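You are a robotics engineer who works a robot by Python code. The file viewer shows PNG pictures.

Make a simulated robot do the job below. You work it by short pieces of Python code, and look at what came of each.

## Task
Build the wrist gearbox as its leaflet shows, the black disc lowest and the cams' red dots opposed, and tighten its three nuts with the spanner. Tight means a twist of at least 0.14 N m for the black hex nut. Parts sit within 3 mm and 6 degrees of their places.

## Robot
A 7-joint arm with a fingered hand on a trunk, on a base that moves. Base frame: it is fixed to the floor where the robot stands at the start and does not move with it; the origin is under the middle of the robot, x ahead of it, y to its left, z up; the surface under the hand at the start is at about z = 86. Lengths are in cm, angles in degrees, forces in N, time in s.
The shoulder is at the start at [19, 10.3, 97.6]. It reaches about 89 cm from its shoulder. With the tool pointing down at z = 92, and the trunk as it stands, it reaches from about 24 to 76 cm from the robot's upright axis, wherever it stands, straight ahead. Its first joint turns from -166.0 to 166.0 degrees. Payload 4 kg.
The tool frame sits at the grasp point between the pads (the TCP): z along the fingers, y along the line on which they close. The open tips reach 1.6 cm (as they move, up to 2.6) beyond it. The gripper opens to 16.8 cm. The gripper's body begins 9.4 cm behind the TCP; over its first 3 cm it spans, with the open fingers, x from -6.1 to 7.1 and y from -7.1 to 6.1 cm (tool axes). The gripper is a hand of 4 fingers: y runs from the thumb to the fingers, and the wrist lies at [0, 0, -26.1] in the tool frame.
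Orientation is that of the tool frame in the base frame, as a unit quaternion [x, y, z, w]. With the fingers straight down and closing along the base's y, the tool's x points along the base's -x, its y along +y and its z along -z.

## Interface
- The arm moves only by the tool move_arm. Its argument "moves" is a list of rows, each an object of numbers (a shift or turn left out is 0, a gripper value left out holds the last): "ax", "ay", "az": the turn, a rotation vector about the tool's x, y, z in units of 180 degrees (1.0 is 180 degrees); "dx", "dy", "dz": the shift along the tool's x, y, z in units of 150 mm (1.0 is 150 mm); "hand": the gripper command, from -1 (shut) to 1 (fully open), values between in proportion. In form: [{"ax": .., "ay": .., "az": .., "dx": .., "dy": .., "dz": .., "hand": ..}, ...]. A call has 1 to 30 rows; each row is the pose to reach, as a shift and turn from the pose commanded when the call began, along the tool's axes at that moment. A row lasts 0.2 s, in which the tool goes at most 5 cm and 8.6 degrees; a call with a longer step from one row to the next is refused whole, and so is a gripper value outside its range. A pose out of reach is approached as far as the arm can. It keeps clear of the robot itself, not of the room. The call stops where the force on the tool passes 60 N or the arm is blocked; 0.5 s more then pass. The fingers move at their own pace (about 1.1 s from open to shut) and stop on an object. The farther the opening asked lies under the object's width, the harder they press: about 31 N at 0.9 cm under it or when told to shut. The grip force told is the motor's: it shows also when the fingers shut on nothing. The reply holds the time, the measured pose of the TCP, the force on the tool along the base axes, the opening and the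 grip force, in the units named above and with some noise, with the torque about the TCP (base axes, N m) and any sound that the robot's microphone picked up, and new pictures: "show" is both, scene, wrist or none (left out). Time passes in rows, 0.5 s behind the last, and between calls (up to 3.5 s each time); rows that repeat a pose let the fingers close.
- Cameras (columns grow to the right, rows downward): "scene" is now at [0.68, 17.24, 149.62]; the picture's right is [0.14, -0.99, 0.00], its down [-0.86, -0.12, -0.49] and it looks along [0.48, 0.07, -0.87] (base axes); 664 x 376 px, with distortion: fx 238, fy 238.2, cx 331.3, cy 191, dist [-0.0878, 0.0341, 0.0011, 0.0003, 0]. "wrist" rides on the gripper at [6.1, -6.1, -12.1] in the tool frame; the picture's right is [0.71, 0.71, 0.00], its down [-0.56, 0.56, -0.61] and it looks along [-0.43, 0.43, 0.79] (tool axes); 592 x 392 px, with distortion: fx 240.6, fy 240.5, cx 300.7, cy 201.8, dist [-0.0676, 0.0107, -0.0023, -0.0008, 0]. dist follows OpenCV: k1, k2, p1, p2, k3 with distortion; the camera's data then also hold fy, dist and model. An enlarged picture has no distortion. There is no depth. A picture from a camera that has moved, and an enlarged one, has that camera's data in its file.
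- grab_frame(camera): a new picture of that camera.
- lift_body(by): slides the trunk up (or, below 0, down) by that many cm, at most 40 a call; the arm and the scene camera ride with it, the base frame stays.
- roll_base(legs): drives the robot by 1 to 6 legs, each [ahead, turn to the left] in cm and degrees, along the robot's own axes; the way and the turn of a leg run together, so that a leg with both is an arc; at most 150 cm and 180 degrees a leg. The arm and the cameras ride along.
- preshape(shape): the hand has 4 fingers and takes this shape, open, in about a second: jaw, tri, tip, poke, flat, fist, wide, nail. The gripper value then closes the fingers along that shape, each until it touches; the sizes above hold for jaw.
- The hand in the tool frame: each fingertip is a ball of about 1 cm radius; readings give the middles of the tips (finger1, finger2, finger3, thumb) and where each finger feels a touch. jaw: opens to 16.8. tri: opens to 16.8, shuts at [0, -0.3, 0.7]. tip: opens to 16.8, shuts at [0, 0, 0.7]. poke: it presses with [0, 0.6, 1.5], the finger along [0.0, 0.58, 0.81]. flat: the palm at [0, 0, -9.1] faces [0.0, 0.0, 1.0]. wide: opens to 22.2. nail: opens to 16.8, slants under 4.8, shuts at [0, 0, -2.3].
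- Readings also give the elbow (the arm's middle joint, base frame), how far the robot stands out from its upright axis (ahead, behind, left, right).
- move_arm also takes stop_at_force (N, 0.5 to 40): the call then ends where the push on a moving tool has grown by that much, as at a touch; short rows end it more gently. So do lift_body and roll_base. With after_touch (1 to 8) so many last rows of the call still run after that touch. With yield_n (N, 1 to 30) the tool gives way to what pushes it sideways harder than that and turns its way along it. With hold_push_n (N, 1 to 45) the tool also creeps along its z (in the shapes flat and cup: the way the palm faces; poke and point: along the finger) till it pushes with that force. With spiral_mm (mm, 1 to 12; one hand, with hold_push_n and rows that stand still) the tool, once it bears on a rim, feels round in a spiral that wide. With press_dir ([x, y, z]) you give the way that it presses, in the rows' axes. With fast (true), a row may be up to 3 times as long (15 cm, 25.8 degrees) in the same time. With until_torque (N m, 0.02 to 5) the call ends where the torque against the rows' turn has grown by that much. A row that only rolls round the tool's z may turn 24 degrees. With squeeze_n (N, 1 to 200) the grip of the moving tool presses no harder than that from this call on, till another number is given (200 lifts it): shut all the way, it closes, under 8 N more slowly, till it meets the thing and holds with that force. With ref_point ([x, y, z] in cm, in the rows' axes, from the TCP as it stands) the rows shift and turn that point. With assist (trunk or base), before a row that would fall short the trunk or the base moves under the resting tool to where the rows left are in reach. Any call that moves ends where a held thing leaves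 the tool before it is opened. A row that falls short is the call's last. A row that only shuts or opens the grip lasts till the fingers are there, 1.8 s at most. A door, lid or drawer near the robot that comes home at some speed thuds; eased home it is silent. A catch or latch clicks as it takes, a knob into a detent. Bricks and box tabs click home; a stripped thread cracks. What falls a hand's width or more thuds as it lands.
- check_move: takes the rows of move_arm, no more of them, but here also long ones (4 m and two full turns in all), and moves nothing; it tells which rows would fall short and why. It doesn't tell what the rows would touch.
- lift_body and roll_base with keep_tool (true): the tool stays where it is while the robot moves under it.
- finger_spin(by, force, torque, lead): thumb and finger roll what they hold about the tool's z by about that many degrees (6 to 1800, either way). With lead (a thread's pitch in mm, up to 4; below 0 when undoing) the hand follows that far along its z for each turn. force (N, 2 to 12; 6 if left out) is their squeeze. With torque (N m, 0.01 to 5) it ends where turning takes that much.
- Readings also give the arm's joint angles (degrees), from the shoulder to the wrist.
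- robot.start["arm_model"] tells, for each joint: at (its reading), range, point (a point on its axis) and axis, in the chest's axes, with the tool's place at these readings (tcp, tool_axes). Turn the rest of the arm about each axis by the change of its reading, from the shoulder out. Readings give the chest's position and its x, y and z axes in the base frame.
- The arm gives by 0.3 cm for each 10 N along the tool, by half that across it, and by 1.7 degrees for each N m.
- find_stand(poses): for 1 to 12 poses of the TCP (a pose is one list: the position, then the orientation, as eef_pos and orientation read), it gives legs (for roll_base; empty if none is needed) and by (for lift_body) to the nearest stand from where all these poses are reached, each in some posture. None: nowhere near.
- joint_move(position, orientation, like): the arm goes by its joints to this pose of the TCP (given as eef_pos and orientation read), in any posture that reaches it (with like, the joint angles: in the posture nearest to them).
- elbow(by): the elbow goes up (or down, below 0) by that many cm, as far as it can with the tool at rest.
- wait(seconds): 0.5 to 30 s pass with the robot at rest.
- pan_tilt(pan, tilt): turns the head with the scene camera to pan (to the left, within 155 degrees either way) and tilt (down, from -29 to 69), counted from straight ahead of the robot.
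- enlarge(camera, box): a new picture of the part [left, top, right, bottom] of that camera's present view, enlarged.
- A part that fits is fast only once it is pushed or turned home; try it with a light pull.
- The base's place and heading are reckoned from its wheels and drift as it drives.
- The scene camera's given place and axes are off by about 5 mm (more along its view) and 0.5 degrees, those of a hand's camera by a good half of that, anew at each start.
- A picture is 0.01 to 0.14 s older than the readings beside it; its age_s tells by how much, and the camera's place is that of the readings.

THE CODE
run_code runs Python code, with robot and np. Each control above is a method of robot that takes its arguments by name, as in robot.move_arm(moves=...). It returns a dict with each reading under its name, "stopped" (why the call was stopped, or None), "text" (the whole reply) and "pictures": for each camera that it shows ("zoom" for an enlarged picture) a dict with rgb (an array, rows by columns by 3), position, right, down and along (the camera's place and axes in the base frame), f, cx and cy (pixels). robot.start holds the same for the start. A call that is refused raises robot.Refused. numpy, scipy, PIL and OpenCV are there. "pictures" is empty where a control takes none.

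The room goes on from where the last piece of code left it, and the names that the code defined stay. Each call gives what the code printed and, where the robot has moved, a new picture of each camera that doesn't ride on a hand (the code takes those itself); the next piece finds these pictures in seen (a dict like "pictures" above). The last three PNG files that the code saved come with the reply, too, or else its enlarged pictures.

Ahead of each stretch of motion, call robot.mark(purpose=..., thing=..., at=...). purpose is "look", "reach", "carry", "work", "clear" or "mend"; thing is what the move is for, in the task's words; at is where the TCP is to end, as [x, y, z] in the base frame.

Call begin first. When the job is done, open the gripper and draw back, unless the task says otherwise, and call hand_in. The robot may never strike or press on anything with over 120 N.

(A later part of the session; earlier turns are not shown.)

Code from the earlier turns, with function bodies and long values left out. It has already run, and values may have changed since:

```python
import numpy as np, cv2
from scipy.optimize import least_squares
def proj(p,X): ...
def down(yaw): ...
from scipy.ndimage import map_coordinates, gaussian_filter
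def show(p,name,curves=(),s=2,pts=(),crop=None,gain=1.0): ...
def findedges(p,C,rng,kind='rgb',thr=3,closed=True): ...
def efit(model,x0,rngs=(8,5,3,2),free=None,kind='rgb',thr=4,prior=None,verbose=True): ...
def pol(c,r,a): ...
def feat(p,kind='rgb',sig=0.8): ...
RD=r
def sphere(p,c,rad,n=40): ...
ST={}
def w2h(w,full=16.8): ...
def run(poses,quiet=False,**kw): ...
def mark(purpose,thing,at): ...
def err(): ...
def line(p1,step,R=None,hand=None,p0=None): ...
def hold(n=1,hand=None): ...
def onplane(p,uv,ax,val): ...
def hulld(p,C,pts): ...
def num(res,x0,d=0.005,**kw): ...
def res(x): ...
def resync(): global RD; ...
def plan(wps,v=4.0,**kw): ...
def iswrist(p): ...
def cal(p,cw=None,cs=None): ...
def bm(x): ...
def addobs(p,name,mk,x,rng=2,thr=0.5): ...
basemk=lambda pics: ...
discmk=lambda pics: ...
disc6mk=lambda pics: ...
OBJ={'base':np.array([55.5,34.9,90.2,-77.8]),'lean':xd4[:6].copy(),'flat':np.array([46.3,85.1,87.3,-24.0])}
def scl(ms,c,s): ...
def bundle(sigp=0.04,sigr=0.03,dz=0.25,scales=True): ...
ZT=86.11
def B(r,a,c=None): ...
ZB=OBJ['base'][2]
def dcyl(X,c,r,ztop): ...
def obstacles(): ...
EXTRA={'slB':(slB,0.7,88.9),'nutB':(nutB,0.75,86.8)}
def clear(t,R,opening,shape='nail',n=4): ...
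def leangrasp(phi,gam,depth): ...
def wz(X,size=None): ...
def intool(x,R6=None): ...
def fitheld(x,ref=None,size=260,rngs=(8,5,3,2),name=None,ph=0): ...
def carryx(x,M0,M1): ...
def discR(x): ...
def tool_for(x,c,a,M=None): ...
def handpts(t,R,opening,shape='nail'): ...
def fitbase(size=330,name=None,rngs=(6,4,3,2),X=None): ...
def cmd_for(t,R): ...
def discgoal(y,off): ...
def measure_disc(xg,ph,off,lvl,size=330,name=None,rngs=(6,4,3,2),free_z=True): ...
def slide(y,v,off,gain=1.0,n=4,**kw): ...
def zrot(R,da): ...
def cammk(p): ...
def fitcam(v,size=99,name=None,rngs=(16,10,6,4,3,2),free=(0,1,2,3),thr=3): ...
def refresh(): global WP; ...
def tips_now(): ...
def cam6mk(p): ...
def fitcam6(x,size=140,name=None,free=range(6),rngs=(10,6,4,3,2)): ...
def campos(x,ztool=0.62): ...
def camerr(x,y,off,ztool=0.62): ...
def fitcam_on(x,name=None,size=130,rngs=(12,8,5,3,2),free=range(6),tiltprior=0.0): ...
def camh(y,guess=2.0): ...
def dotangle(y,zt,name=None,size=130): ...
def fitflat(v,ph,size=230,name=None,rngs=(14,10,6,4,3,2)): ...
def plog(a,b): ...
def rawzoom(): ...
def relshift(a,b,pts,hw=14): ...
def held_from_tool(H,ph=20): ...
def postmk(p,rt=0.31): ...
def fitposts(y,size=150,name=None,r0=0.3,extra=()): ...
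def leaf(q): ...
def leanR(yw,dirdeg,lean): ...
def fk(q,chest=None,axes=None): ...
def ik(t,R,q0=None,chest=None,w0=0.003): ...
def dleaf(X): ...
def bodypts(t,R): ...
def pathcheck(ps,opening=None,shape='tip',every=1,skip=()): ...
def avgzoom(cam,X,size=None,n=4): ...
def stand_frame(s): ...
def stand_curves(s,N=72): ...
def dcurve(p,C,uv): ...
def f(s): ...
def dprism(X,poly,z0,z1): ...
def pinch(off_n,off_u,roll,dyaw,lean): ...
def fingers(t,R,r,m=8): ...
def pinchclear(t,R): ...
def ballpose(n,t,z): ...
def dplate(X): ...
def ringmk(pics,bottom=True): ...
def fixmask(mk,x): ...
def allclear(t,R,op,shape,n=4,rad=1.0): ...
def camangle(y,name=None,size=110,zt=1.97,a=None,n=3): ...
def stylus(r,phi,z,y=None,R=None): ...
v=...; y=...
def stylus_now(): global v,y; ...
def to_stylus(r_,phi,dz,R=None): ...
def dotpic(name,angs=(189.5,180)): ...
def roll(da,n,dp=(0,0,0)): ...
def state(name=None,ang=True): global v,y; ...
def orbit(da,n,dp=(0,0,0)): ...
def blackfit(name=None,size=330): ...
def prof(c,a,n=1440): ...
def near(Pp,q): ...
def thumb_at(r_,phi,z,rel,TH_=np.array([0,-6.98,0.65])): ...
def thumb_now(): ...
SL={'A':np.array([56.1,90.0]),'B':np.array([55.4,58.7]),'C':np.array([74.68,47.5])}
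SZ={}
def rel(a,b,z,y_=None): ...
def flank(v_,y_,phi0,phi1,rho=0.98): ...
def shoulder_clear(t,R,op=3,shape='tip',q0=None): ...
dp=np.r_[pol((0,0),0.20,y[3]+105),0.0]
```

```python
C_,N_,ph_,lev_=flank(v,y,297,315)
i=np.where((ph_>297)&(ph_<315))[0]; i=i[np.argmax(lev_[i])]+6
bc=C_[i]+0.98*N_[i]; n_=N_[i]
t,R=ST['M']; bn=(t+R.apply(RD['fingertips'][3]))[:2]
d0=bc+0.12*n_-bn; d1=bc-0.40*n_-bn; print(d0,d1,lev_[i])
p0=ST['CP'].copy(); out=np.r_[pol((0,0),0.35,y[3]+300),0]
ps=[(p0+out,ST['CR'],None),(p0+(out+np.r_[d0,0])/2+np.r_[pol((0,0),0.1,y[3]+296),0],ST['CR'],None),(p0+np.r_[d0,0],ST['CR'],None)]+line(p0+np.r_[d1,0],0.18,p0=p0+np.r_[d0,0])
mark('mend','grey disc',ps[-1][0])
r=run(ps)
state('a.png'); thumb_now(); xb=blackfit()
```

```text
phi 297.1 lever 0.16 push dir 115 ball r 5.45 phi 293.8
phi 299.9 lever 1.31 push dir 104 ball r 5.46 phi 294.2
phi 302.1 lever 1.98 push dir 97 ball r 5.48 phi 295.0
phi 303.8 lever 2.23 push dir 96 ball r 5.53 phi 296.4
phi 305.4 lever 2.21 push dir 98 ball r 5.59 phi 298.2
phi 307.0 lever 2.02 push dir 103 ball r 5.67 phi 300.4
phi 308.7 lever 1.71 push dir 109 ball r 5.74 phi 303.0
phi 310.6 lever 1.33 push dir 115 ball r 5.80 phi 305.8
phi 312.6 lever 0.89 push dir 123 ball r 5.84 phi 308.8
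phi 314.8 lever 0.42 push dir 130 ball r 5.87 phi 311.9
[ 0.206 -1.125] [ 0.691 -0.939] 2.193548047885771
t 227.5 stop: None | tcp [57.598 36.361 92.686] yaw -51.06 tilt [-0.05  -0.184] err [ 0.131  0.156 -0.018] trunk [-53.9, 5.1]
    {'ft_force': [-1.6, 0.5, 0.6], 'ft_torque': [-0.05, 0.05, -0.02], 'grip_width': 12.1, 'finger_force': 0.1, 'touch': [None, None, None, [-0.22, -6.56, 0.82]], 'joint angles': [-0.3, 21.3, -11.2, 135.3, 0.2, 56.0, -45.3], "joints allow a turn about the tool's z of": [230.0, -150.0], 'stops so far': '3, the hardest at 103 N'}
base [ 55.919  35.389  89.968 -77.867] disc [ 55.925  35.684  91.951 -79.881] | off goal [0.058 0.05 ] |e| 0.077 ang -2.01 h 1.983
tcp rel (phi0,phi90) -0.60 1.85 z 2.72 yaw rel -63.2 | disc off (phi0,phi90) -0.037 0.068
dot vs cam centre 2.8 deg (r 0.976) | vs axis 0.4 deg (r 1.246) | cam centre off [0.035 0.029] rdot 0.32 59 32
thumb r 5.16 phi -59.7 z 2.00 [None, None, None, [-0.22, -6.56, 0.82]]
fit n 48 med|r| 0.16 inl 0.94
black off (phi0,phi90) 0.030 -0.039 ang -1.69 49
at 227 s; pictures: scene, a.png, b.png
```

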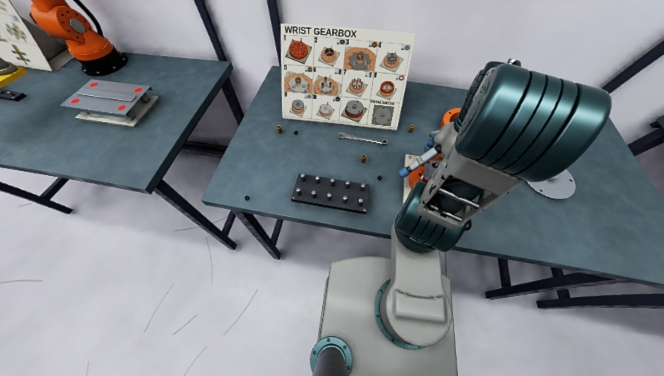

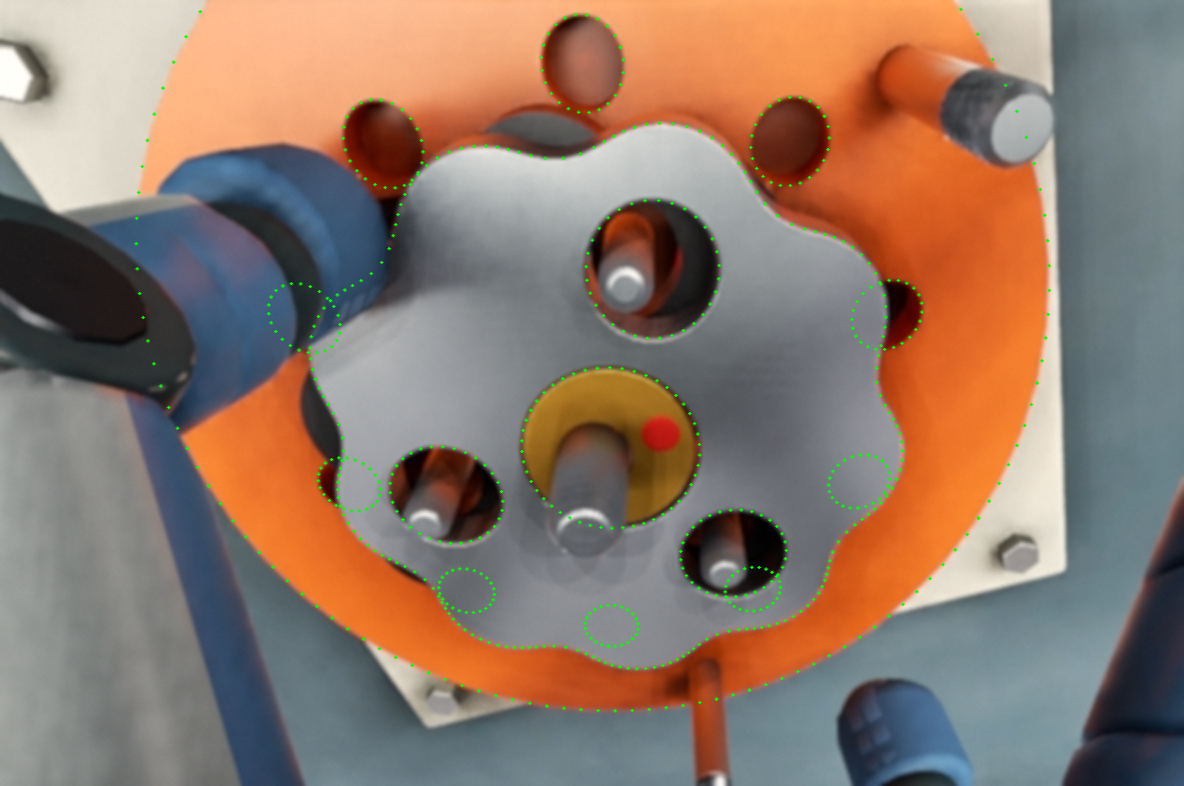

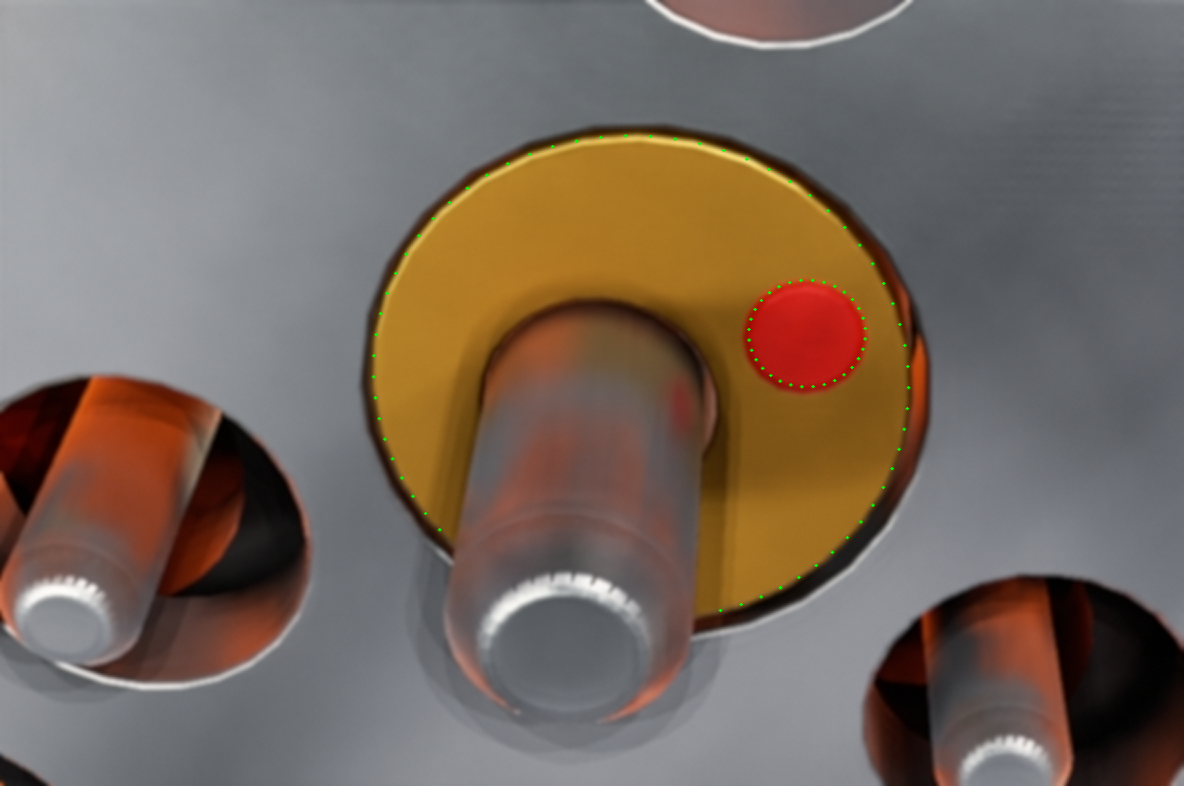

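```python
def axisof(a,b): n=np.array([np.tan(np.radians(a)),np.tan(np.radians(b)),1.0]); return n/np.linalg.norm(n)
def cylparts(p,top,n,r,L,ch=0.1,ct=None):
    "silhouette pieces of a chamfered cylinder (top centre, up-axis n) as 3D curves"
    top=np.array(top,float); vv=p['position']-top; e1=vv-n*(vv@n); D=np.linalg.norm(e1); e1/=D; e2=np.cross(n,e1)
    al=np.arccos(min(0.99,r/D)); ring=lambda rr,s,a0,a1,m:top-n*s+rr*(np.outer(np.cos(np.linspace(a0,a1,m)),e1)+np.outer(np.sin(np.linspace(a0,a1,m)),e2))
    s=np.linspace(ch+0.1,L-ch-0.1,24)[:,None]
    return dict(s1=top-n*s+r*(np.cos(al)*e1+np.sin(al)*e2),s2=top-n*s+r*(np.cos(al)*e1-np.sin(al)*e2),
                far=ring(r,ch,al+0.1,2*np.pi-al-0.1,28),near=ring(r,L-ch,-al+0.1,al-0.1,28),face=ring(ct or r-ch,0,0,2*np.pi*(1-1/36),36))
for k,c in SL.items():
    p=SZ[k]; mk=lambda x:[(p,C,False) for kk,C in cylparts(p,np.r_[x[:2],ZT-0.06+x[3]],np.array([0,0,1.]),x[2],x[3]).items() if kk!='face']
    x=efit(mk,np.r_[c,0.69,2.8],rngs=(8,5,3,2),thr=2); print(k,x); SL[k]=x[:2].copy()
R=down(-48); p0=ST['CP'].copy(); p1=p0+np.r_[pol((0,0),0.6,y[3]+290),0.2]; p2=p1.copy(); p2[2]=97.6
hv=np.r_[SL['B'],91.6]
ps=plan([(p1,None,None,1.2),(p2,None,None,2.5),(np.r_[56.0,46,98.2],R,w2h(8)),(hv+[0,-1,3.5],R,w2h(3.2)),(hv,R,w2h(3.0),2.5)],blend=1.2)
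pathcheck(ps[1:]); print([shoulder_clear(p_,R_,3)[0] for p_,R_,_ in ps[::2]]); print(allclear(np.r_[SL['B'],88.9],R,3,'tip'))
```

```text
fit n 103 med|r| 0.14 inl 0.81
A [56.206 90.303  0.697  2.656]
fit n 100 med|r| 0.13 inl 0.79
B [55.37  58.817  0.693  2.576]
fit n 102 med|r| 0.12 inl 0.82
C [74.62  47.545  0.698  2.664]
[('stud1', (1.4, 3)), ('slB', (1.94, 9)), ('stud0', (2.08, 0)), ('stud2', (2.08, 0)), ('shaft', (3.61, 2)), ('post2', (3.74, 2))]
[15.0, 15.8, 16.3, 18.2, 21.1, 21.6]
[('slB', 1.21), ('plate', 3.21), ('nutB', 3.78), ('bolt1', 3.98)]
at 227 s; pictures: none, as the robot has not moved
```

```python
p2[2]=98.0
ps=plan([(p1,None,None,1.2),(p2,None,None,2.5),(np.r_[56.0,46,98.6],R,w2h(8)),(hv+[0,-1,3.5],R,w2h(3.2)),(hv,R,w2h(3.0),2.5)],blend=1.0)
pathcheck(ps[1:])
mark('reach','brass sleeve',hv)
r=run(ps)
SLV=dict(r=0.695,L=2.65,ch=0.1)
def fitstand(c,ztop,r,L,name=None,size=110,rngs=(14,8,5,3,2),free=(0,1),parts=('s1','s2','far','near'),ch=0.1):
    p=wz(np.r_[c[:2],ztop-L/2],size=size); H=fingerhulls(p)
    def mk0(x): return [(p,C,False) for kk,C in cylparts(p,x[:3],np.array([0,0,1.]),x[3],x[4],ch).items() if kk in parts]
    x0=np.r_[c[:2],ztop,r,L]; ms=[vismask(p,m[1],H) for m in mk0(x0)]; mk=lambda x:[m+(k,) for m,k in zip(mk0(x),ms)]
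    x=efit(mk,x0,free=free,rngs=rngs,thr=2)
    if name: show(p,name,[m[1][m[3]] for m in mk(x)],gain=1.2)
    return x
def fingerhulls(p,rad=1.15):
    t,R=ST['M']; H=[]
    for f in RD['fingertips']:
        f=np.array(f,float); u=np.r_[f[:2]/max(1e-6,np.hypot(*f[:2])),0]
        if np.hypot(*f[:2])>8: continue
        H.append(cv2.convexHull(proj(p,np.vstack([sphere(p,t+R.apply(f),rad),sphere(p,t+R.apply(f+u*2.5-[0,0,2.8]),rad+0.1)])).astype(np.float32)))
    return H
def vismask(p,C,H): return np.array([all(cv2.pointPolygonTest(Q,(float(a),float(b)),True)<-1 for Q in H) for a,b in proj(p,C)])
x=fitstand(SL['B'],88.7,0.695,2.65,'a.png',free=(0,1,2,4)); print(x); print(RD['fingertips'])
```

```text
[('stud1', (1.89, 4)), ('slB', (1.94, 10)), ('stud0', (2.08, 0)), ('stud2', (2.08, 0)), ('base', (3.48, 0)), ('table', (3.82, 10))]
t 230.3 stop: None | tcp [55.381 58.903 91.645] yaw -48.06 tilt [ 0.032 -0.076] err [0.011 0.086 0.045] trunk [-53.9, 5.1]
    {'ft_force': [-0.7, 0.1, -1.2], 'ft_torque': [-0.01, 0.01, 0.03], 'grip_width': 3.03, 'finger_force': 0.2, 'joint angles': [-26.2, 13.5, -0.4, 126.7, 0.0, 53.8, -14.3], "joints allow a turn about the tool's z of": [200.0, -170.0], 'stops so far': '3, the hardest at 103 N'}
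fit n 76 med|r| 0.23 inl 0.74
[54.98  58.87  89.312  0.695  2.137]
[[12.37, -0.02, -1.29], [0.02, 2.26, 0.55], [-12.44, 0.0, -1.22], [-0.04, -2.35, 0.54]]
at 230 s; pictures: scene, a.png
```

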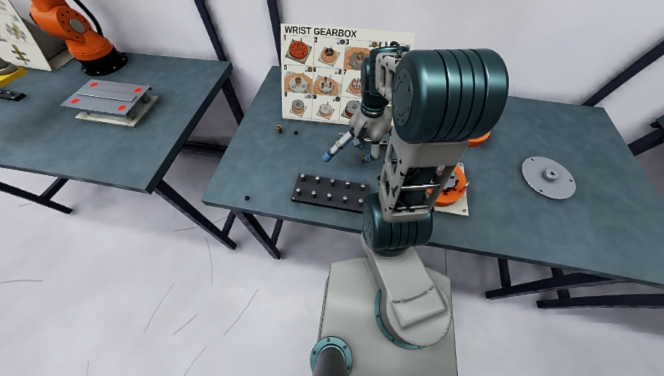

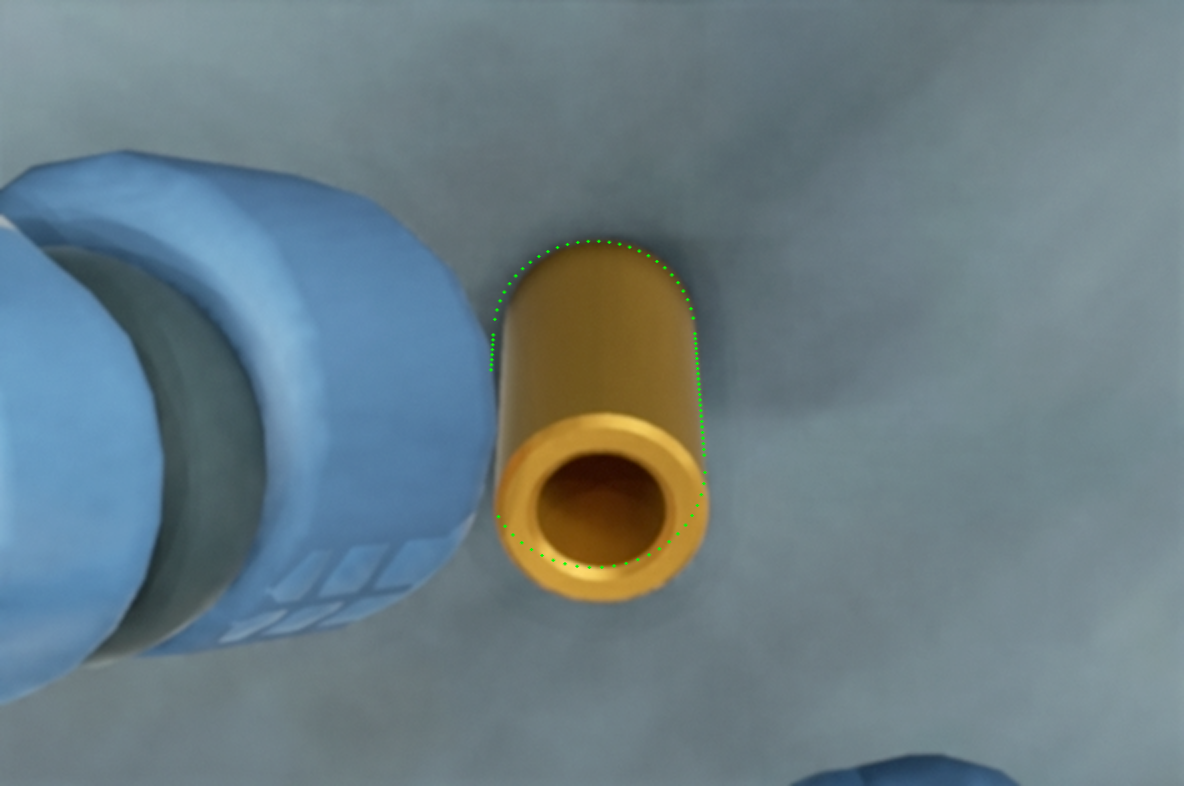

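```python
_feat0=feat
def feat(p,kind='rgb'):
    if kind=='brass':
        if '_fb' not in p:
            im=gaussian_filter(p['rgb'].astype(float),(0.7,0.7,0)); p['_fb']=(np.clip((im[...,0]-im[...,2]),-25,45)*1.5)[...,None]
        return p['_fb']
    return _feat0(p,kind)
def fitstand(c,zb,r,L,name=None,size=110,rngs=(14,8,5,3,2),free=(0,1),parts=('s1','s2','far','near'),ch=0.1,kind='brass'):
    p=wz(np.r_[c[:2],zb+L/2],size=size); H=fingerhulls(p)
    def mk0(x): return [(p,C,False) for kk,C in cylparts(p,np.r_[x[:2],x[2]+x[4]],np.array([0,0,1.]),x[3],x[4],ch).items() if kk in parts]
    x0=np.r_[c[:2],zb,r,L]; ms=[vismask(p,m[1],H) for m in mk0(x0)]; mk=lambda x:[m+(k,) for m,k in zip(mk0(x),ms)]
    x=efit(mk,x0,free=free,rngs=rngs,thr=2,kind=kind)
    if name: show(p,name,[m[1][m[3]] for m in mk(x)],gain=1.2)
    return x
x=fitstand(SL['B'],86.05,0.695,2.65,'a.png',free=(0,1,3,4)); print(x)
x2=fitstand(x,86.05,0.70,2.65,None,free=(0,1,2,4)); print(x2)
```

```text
fit n 84 med|r| 0.14 inl 0.96
[55.476 58.887 86.05   0.7    2.902]
fit n 89 med|r| 0.15 inl 0.97
[55.466 58.887 86.074  0.7    2.898]
at 230 s; pictures: a.png
```

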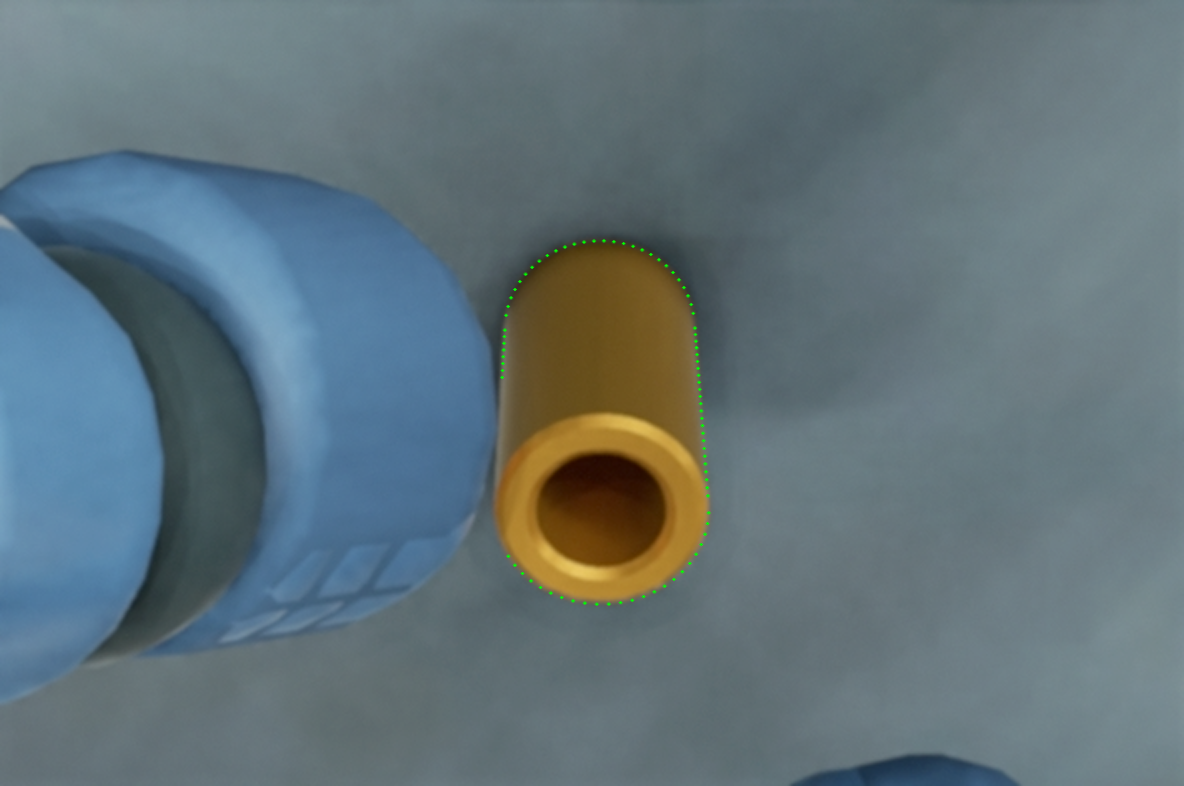

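```python
SLV=dict(r=0.70,L=2.82,ch=0.08)
SL['B']=x[:2].copy()
tg=np.r_[SL['B'],88.92]-err()*[0.7,0.7,0]
mark('reach','brass sleeve',tg)
r=run(plan([(tg,None,w2h(2.6),1.5)]))
x=fitstand(SL['B'],86.05,0.70,2.85,'a.png',free=(0,1),rngs=(8,5,3,2)); t,R=ST['M']; print(x,R.inv().apply(np.r_[x[:2],88.9]-t),RD['fingertips'])
```

```text
t 231.3 stop: None | tcp [55.551 58.889 88.898] yaw -48.14 tilt [-0.011  0.056] err [ 0.083  0.062 -0.022] trunk [-53.9, 5.1]
    {'ft_force': [0.6, 0.2, 0.8], 'ft_torque': [0.01, 0.02, 0.0], 'grip_width': 2.41, 'finger_force': 0.1, 'joint angles': [-26.1, 13.3, 3.1, 128.8, 0.0, 48.2, -14.2], "joints allow a turn about the tool's z of": [200.0, -170.0], 'stops so far': '3, the hardest at 103 N'}
fit n 61 med|r| 0.24 inl 0.84
[55.622 58.856 86.05   0.7    2.85 ] [-0.072  0.03  -0.002] [[12.13, -0.13, -0.99], [0.01, 1.73, 0.43], [-12.15, -0.04, -1.14], [-0.07, -1.89, 0.59]]
at 231 s; pictures: scene, a.png
```

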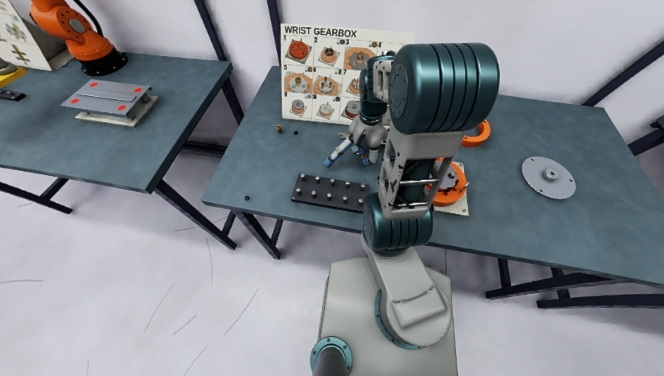

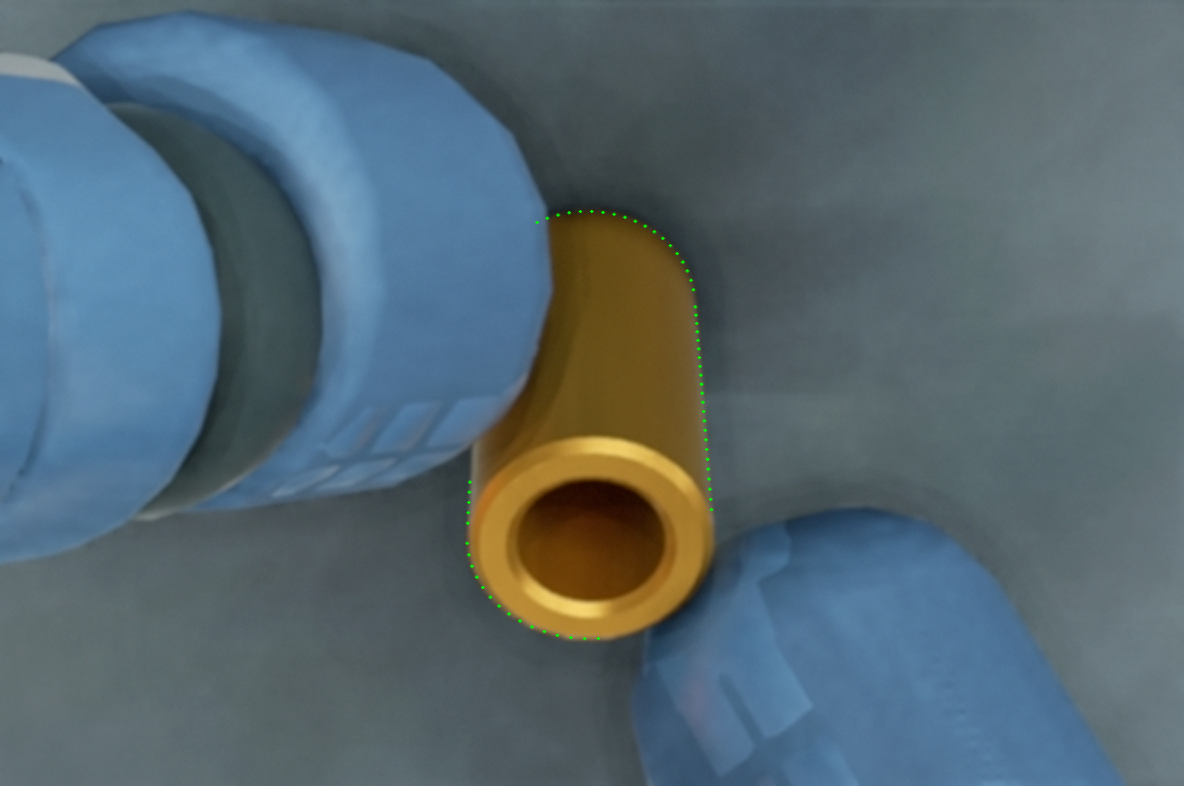

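```python
mark('reach','brass sleeve',ST['CP'])
r=run(hold(1,-1.0),squeeze_n=4)
def fitheldcyl(x0,r,L,name=None,size=110,rngs=(10,6,4,3,2),ch=0.08,kind='brass',bore=None,free=(0,1,2,3,4),prior=None,parts=('s1','s2','far','near'),p=None,rad=1.25):
    "x: top centre, tilt toward x and y (deg)"
    p=p or wz(np.array(x0[:3])-[0,0,L/2],size=size); H=fingerhulls(p,rad)
    def mk0(x): return [(p,C,False) for kk,C in cylparts(p,x[:3],axisof(*x[3:5]),r,L,ch).items() if kk in parts]
    ms=[vismask(p,m[1],H) for m in mk0(x0)]; mk=lambda x:[m+(k,) for m,k in zip(mk0(x),ms)]
    x=efit(mk,x0,free=free,rngs=rngs,thr=2,kind=kind,prior=prior)
    if name: show(p,name,[m[1][m[3]] for m in mk(x)],gain=1.2)
    fitheldcyl.p=p
    return x
xs=fitheldcyl(np.r_[x[:2],88.9,0,0],0.70,2.85,'a.png',free=(0,1,3,4)); t,R=ST['M']; print(xs,R.inv().apply(xs[:3]-t),RD['fingertips'])
```

```text
t 232.6 stop: None | tcp [55.485 58.971 89.013] yaw -48.07 tilt [-0.045  0.015] err [0.017 0.143 0.093] trunk [-53.9, 5.1]
    {'ft_force': [-0.1, -0.1, -0.4], 'mean force': [-0.21, 0.0, 0.09], 'ft_torque': [0.0, 0.01, 0.01], 'grip_width': 0.95, 'finger_force': 4.5, 'touch': [None, [-0.05, 0.81, 0.7], None, [-0.2, -0.65, 0.68]], 'joint angles': [-26.1, 13.3, 3.0, 128.9, 0.0, 48.0, -14.2], "joints allow a turn about the tool's z of": [200.0, -170.0], 'stops so far': '3, the hardest at 103 N'}
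fit n 35 med|r| 0.11 inl 0.97
[55.885 58.965 88.9    2.584  1.004] [-0.272  0.294  0.113] [[11.58, -0.07, -0.65], [-0.03, 1.52, 0.68], [-11.59, -0.04, -0.6], [-0.08, -1.23, 0.61]]
at 233 s; pictures: scene, a.png
```

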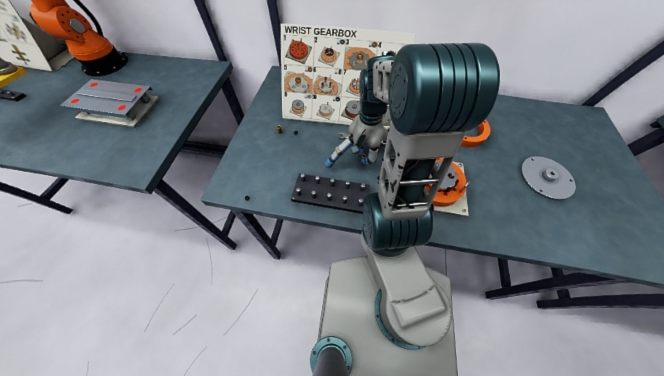

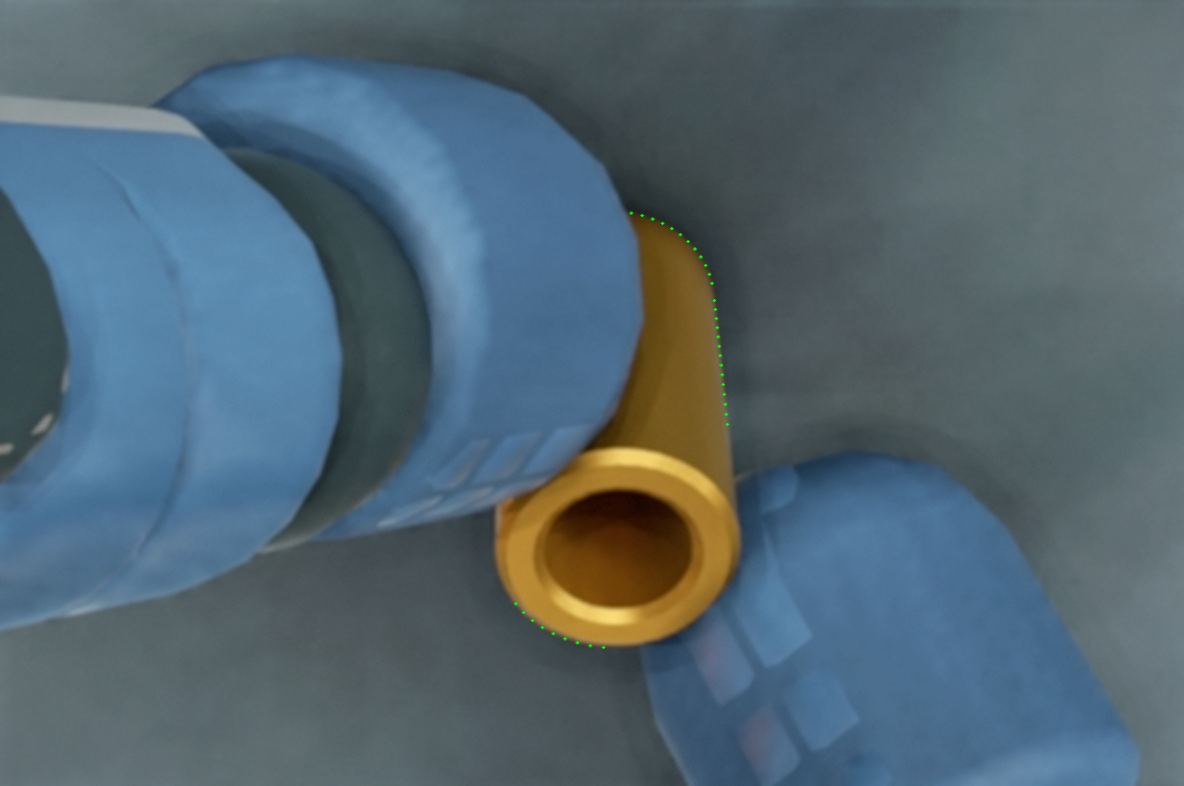

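```python
def tipcentre(): F=np.array(RD['fingertips']); return (F[1]+F[3])/2
def cyl_in_tool(x,L):
    t,R=ST['M']; n=axisof(*x[3:5]); return R.inv().apply(x[:3]-t),R.inv().apply(x[:3]-n*L-t),R.inv().apply(n)
def cyl_from_tool(top,n):
    t,R=ST['M']; n=R.apply(n); return np.r_[t+R.apply(top),np.degrees(np.arctan(n[0]/n[2])),np.degrees(np.arctan(n[1]/n[2]))]
def fitsleeve(x0,name=None,size=110,rngs=(10,6,4,3,2),ycon=None,rb=0.43):
    p=avgzoom('wrist',np.array(x0[:3])-[0,0,1.4],size,n=2); H=fingerhulls(p,1.25); t,R=ST['M']; L=2.85
    sil=lambda x:[(p,C,False) for kk,C in cylparts(p,x[:3],axisof(*x[3:5]),0.70,L,0.08).items() if kk!='face']
    ms=[vismask(p,m[1],H) for m in sil(x0)]; ms[2][:]|=np.arange(28)>14 if False else False
    x=np.array(x0,float)
    def ringc(x,r_,s):
        n=axisof(*x[3:5]); e1=np.cross(n,[0,1,0]); e1/=np.linalg.norm(e1); e2=np.cross(n,e1); a=np.linspace(0,2*np.pi,40,endpoint=False)
        return x[:3]-n*s+r_*(np.outer(np.cos(a),e1)+np.outer(np.sin(a),e2))
    for rng in rngs:
        D=[findedges(p,m[1],rng,'brass',2,False) for m in sil(x)]+[findedges(p,ringc(x,rb,0.08),min(rng,6),'rgb',3,True)]
        def res(x_):
            Cs=[m[1] for m in sil(x_)]+[ringc(x_,rb,0.08)]; r=[(((proj(p,C)-E)*n).sum(1))[ok&k] for C,(E,n,ok),k in zip(Cs,D,ms+[True])]
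            if ycon is not None: r.append([(R.inv().apply(x_[:3]-axisof(*x_[3:5])*0.7-t)[1]-ycon)*200])
            return np.concatenate(r)
        s=least_squares(res,x,loss='cauchy' if ycon is None else 'soft_l1',f_scale=max(0.3,rng/6),x_scale='jac'); x=s.x
    print('fit n',len(s.fun),'med %.2f'%np.median(np.abs(s.fun)),'top,bottom,axis in tool',*cyl_in_tool(x,L),'tips',tipcentre())
    if name: show(p,name,[m[1][k] for m,k in zip(sil(x),ms)]+[ringc(x,rb,0.08)],gain=1.2)
    return x
xa=fitsleeve(xs); xb_=fitsleeve(xs,ycon=tipcentre()[1]); print(xa,xb_)
HT,HB,HN=cyl_in_tool(xb_,2.85)
R=ST['CR']; post=B(3.1,240); p0=ST['CP'].copy(); hv=np.r_[post,ZB+2.65+0.55]-R.apply(HB)
ps=plan([(p0+[0,0,2.5],None,None,1.5),(np.r_[p0[:2]+[0,-3],98.6],None,None),(np.r_[hv[:2],99.0],None,None,3.0),(hv,None,None,1.5)],blend=1.5)
SPARE={1:[(11.6,-0.6),(8.5,-6.2)],-1:[(11.6,-0.6),(8.5,-6.2)]}; EXTRA.pop('slB',None)
pathcheck(ps,opening=1.0); print(hv,shoulder_clear(hv,R,1))
print(min((float(dcyl((p_+R_.apply(HB))[None],*o).min()-0.7),k) for p_,R_,_ in ps[3:] for k,o in obstacles().items() if k!='post2'))
mark('carry','brass sleeve',hv)
r=run(ps)
xs=fitsleeve(cyl_from_tool(HT,HN),'a.png',ycon=tipcentre()[1]); y=fitbase(name='b.png'); OBJ['base']=y.copy(); print(y,xs)
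```

```text
fit n 72 med 0.14 top,bottom,axis in tool [-0.142  0.15  -0.1  ] [-0.159  0.088  2.75 ] [ 0.006  0.022 -1.   ] tips [-0.055  0.145  0.645]
fit n 73 med 0.16 top,bottom,axis in tool [-0.151  0.16  -0.08 ] [-0.167  0.097  2.769] [ 0.005  0.022 -1.   ] tips [-0.055  0.145  0.645]
[55.691 58.965 89.113  0.733  1.065] [55.705 58.965 89.093  0.791  1.069]
[('shaft', (1.29, 13)), ('post2', (2.05, 13)), ('table', (2.18, 0)), ('stud1', (2.29, 8)), ('stud0', (3.16, 7)), ('post1', (3.41, 13))]
[52.785 36.399 95.979] (11.2, array([  2.,  19., -27., 141.,  -0.,  66., -48.]))
(1.622291187524273, 'stud1')
t 235.8 stop: None | tcp [52.887 36.457 95.961] yaw -48.03 tilt [0.01  0.017] err [ 0.102  0.058 -0.018] trunk [-53.9, 5.1]
    {'ft_force': [-0.3, -0.3, 1.1], 'ft_torque': [0.04, -0.01, -0.02], 'grip_width': 0.85, 'finger_force': 4.3, 'touch': [None, [-0.12, 0.8, 0.78], None, [-0.24, -0.64, 0.69]], 'joint angles': [1.0, 20.7, -25.7, 140.3, -0.1, 65.5, -48.6], "joints allow a turn about the tool's z of": [230.0, -150.0], 'stops so far': '3, the hardest at 103 N'}
fit n 68 med 0.20 top,bottom,axis in tool [-0.154  0.078 -0.113] [-0.147  0.149  2.736] [-0.002 -0.025 -1.   ] tips [-0.05   0.095  0.735]
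fit n 221 med|r| 0.19 inl 0.81
[ 55.836  35.435  90.005 -77.859] [53.047 36.395 96.075 -0.983 -1.063]
at 236 s; pictures: scene, a.png, b.png
```

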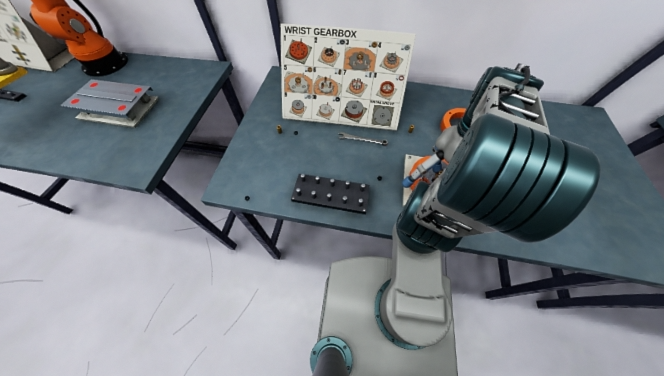

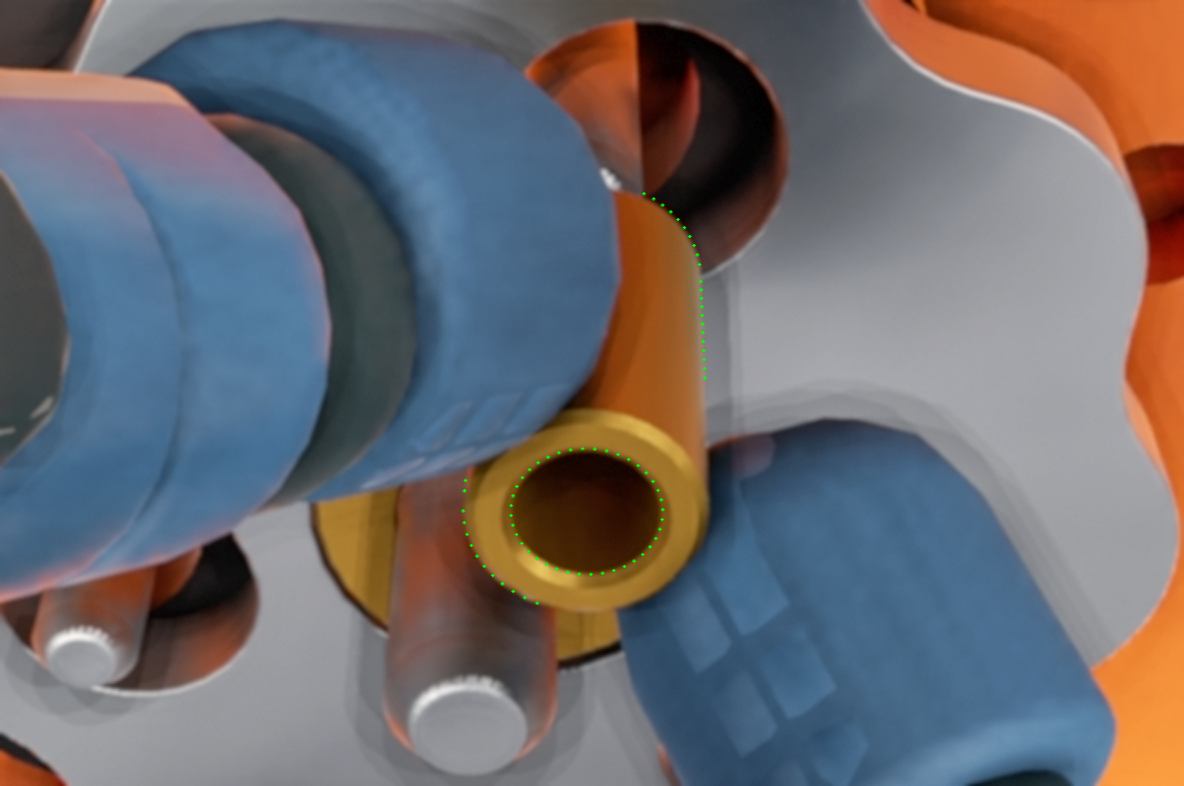

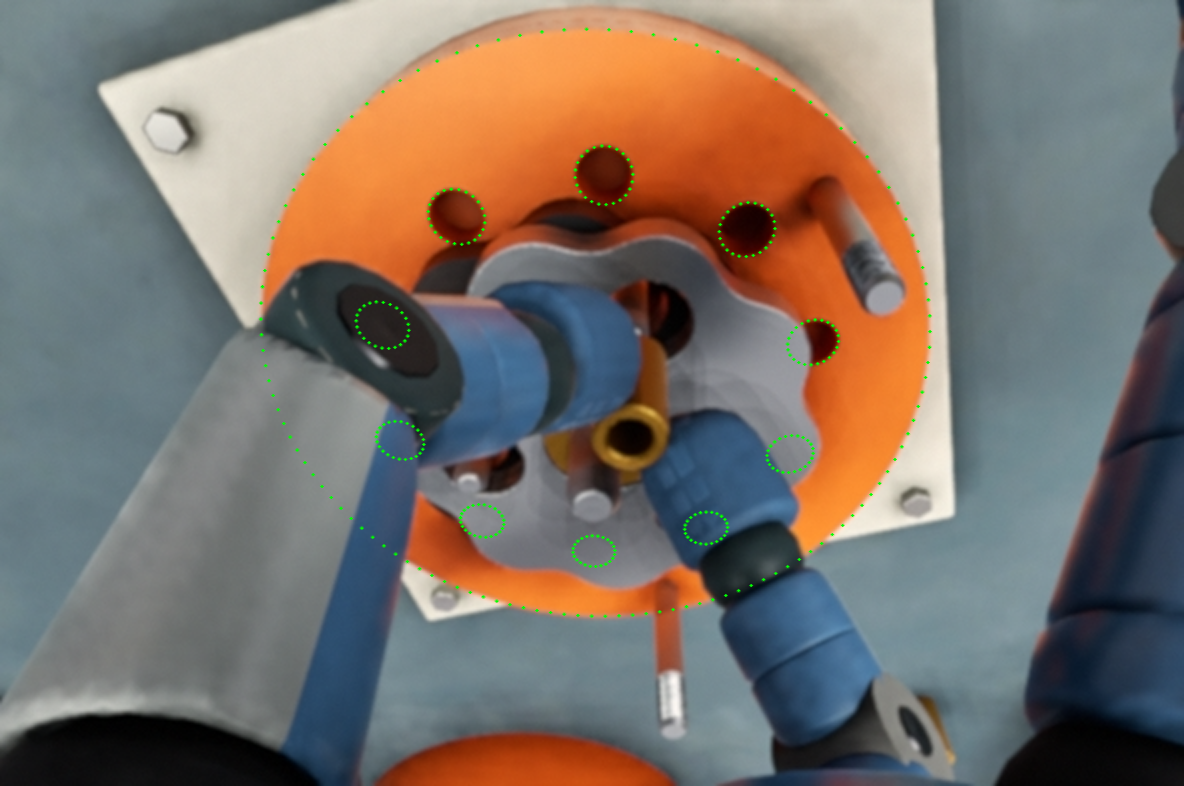

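```python
def foot(x,L=2.85): return x[:3]-axisof(*x[3:5])*L
def sl_state(phi,name='a.png'):
    global xs,y,HT,HB,HN
    xs=fitsleeve(cyl_from_tool(HT,HN),name,ycon=tipcentre()[1]); HT,HB,HN=cyl_in_tool(xs,2.85); y=fitbase(); OBJ['base']=y.copy()
    f=foot(xs); e=f[:2]-B(3.1,phi); print('foot - post',e,'foot over base %.2f'%(f[2]-y[2]),'tilt',xs[3:]); return e,f[2]-y[2]
HT,HB,HN=cyl_in_tool(xs,2.85); f=foot(xs); e=f[:2]-B(3.1,240); print(e,f[2]-y[2])
tg=ST['CP']+np.r_[-e*1.1,-(f[2]-y[2]-2.8)]
mark('carry','brass sleeve',tg)
r=run(line(tg,0.3))
e,hh=sl_state(240)
```

```text
[0.211 0.062] 3.221046735337964
t 236.5 stop: None | tcp [52.632 36.39  95.582] yaw -48.12 tilt [0.086 0.095] err [0.079 0.059 0.024] trunk [-53.9, 5.1]
    {'ft_force': [0.3, -0.5, -0.1], 'ft_torque': [0.01, -0.02, -0.02], 'grip_width': 0.85, 'finger_force': 3.8, 'touch': [None, [-0.22, 0.79, 0.71], None, [-0.15, -0.6, 0.7]], 'joint angles': [1.1, 20.8, -26.2, 141.4, -0.1, 64.8, -48.9], "joints allow a turn about the tool's z of": [240.0, -150.0], 'stops so far': '3, the hardest at 103 N'}
fit n 57 med 0.21 top,bottom,axis in tool [-0.156  0.081 -0.107] [-0.139  0.139  2.742] [-0.006 -0.02  -1.   ] tips [-0.05   0.095  0.735]
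fit n 216 med|r| 0.17 inl 0.85
foot - post [-0.086 -0.026] foot over base 2.85 tilt [-0.727 -1.125]
at 237 s; pictures: scene, a.png
```

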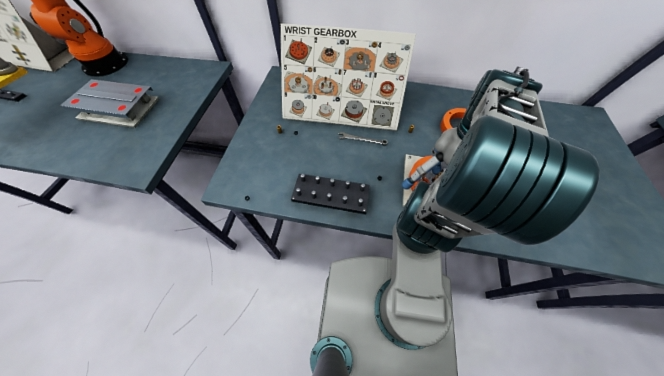

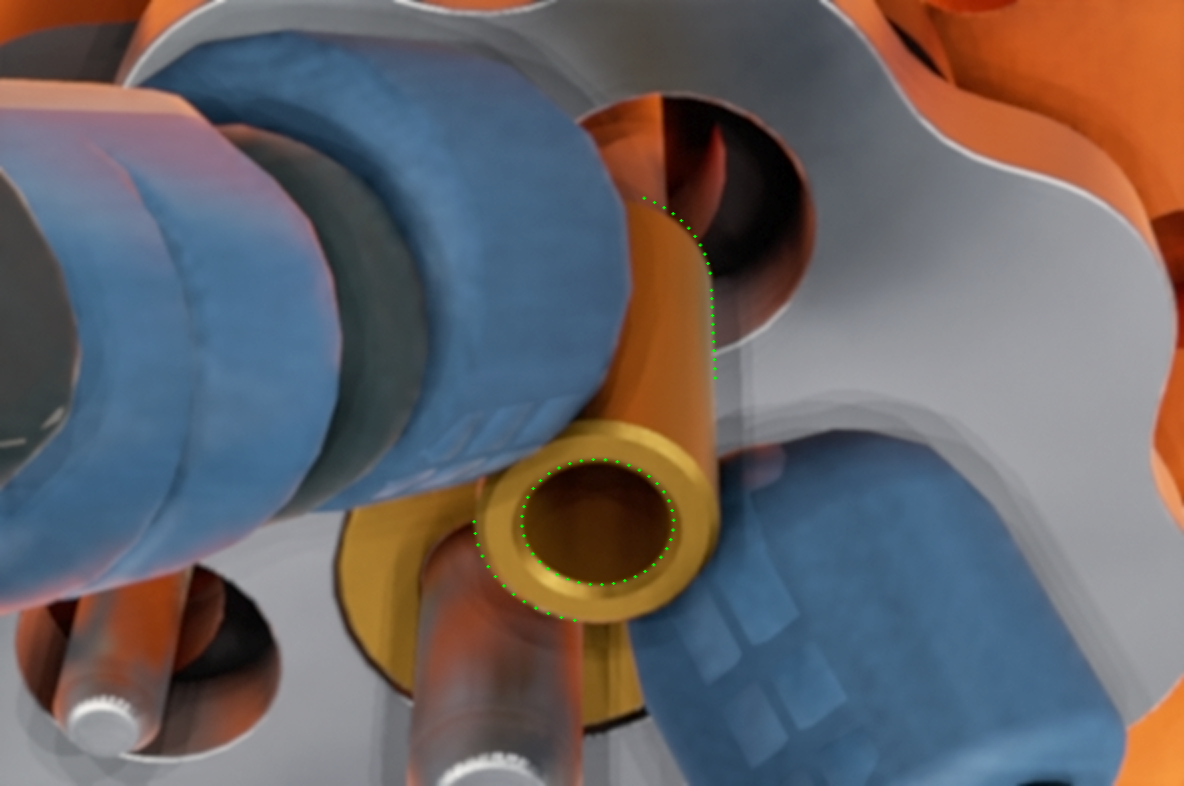

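```python
p0=ST['CP'].copy(); p1=p0+np.r_[-e*0.8,-0.2]; p2=p1.copy(); p2[2]=p0[2]-(hh-1.08)
mark('carry','brass sleeve',p2)
r=run([(p1,ST['CR'],None)]+line(p2,0.35,p0=p1),stop_at_force=6)
e,hh=sl_state(240)
```

```text
t 238.6 stop: stopped in row 6: the force on the tool changed by as much as was asked; the commanded pose now lies on the row's line, as far along as the tool got | tcp [52.611 36.488 94.122] yaw -48.08 tilt [ 0.078 -0.036] err [-0.012  0.136  0.337] trunk [-54.0, 5.0]
    {'ft_force': [-1.9, 1.2, 3.4], 'ft_torque': [0.0, -0.02, 0.0], 'grip_width': 0.72, 'finger_force': 3.7, 'touch': [None, [-0.29, 0.78, 0.67], None, [-0.16, -0.53, 0.72]], 'joint angles': [0.9, 20.6, -24.8, 143.6, 0.0, 61.2, -48.5], "joints allow a turn about the tool's z of": [240.0, -150.0], 'stops so far': '3, the hardest at 103 N', 'stopped in row 6': "the force on the tool changed by as much as was asked; the commanded pose now lies on the row's line, as far along as the tool got"}
   resync cmd [52.672 36.558 94.007] yaw -47.99 tilt [0. 0.] meas-cmd [-0.062 -0.069  0.115]
fit n 32 med 0.69 top,bottom,axis in tool [-0.287  0.038  0.181] [-0.23   0.269  3.021] [-0.02  -0.081 -0.997] tips [-0.05   0.095  0.735]
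fit n 226 med|r| 0.22 inl 0.77
foot - post [0.034 0.16 ] foot over base 1.06 tilt [-2.762 -3.917]
at 239 s; pictures: scene, a.png
```

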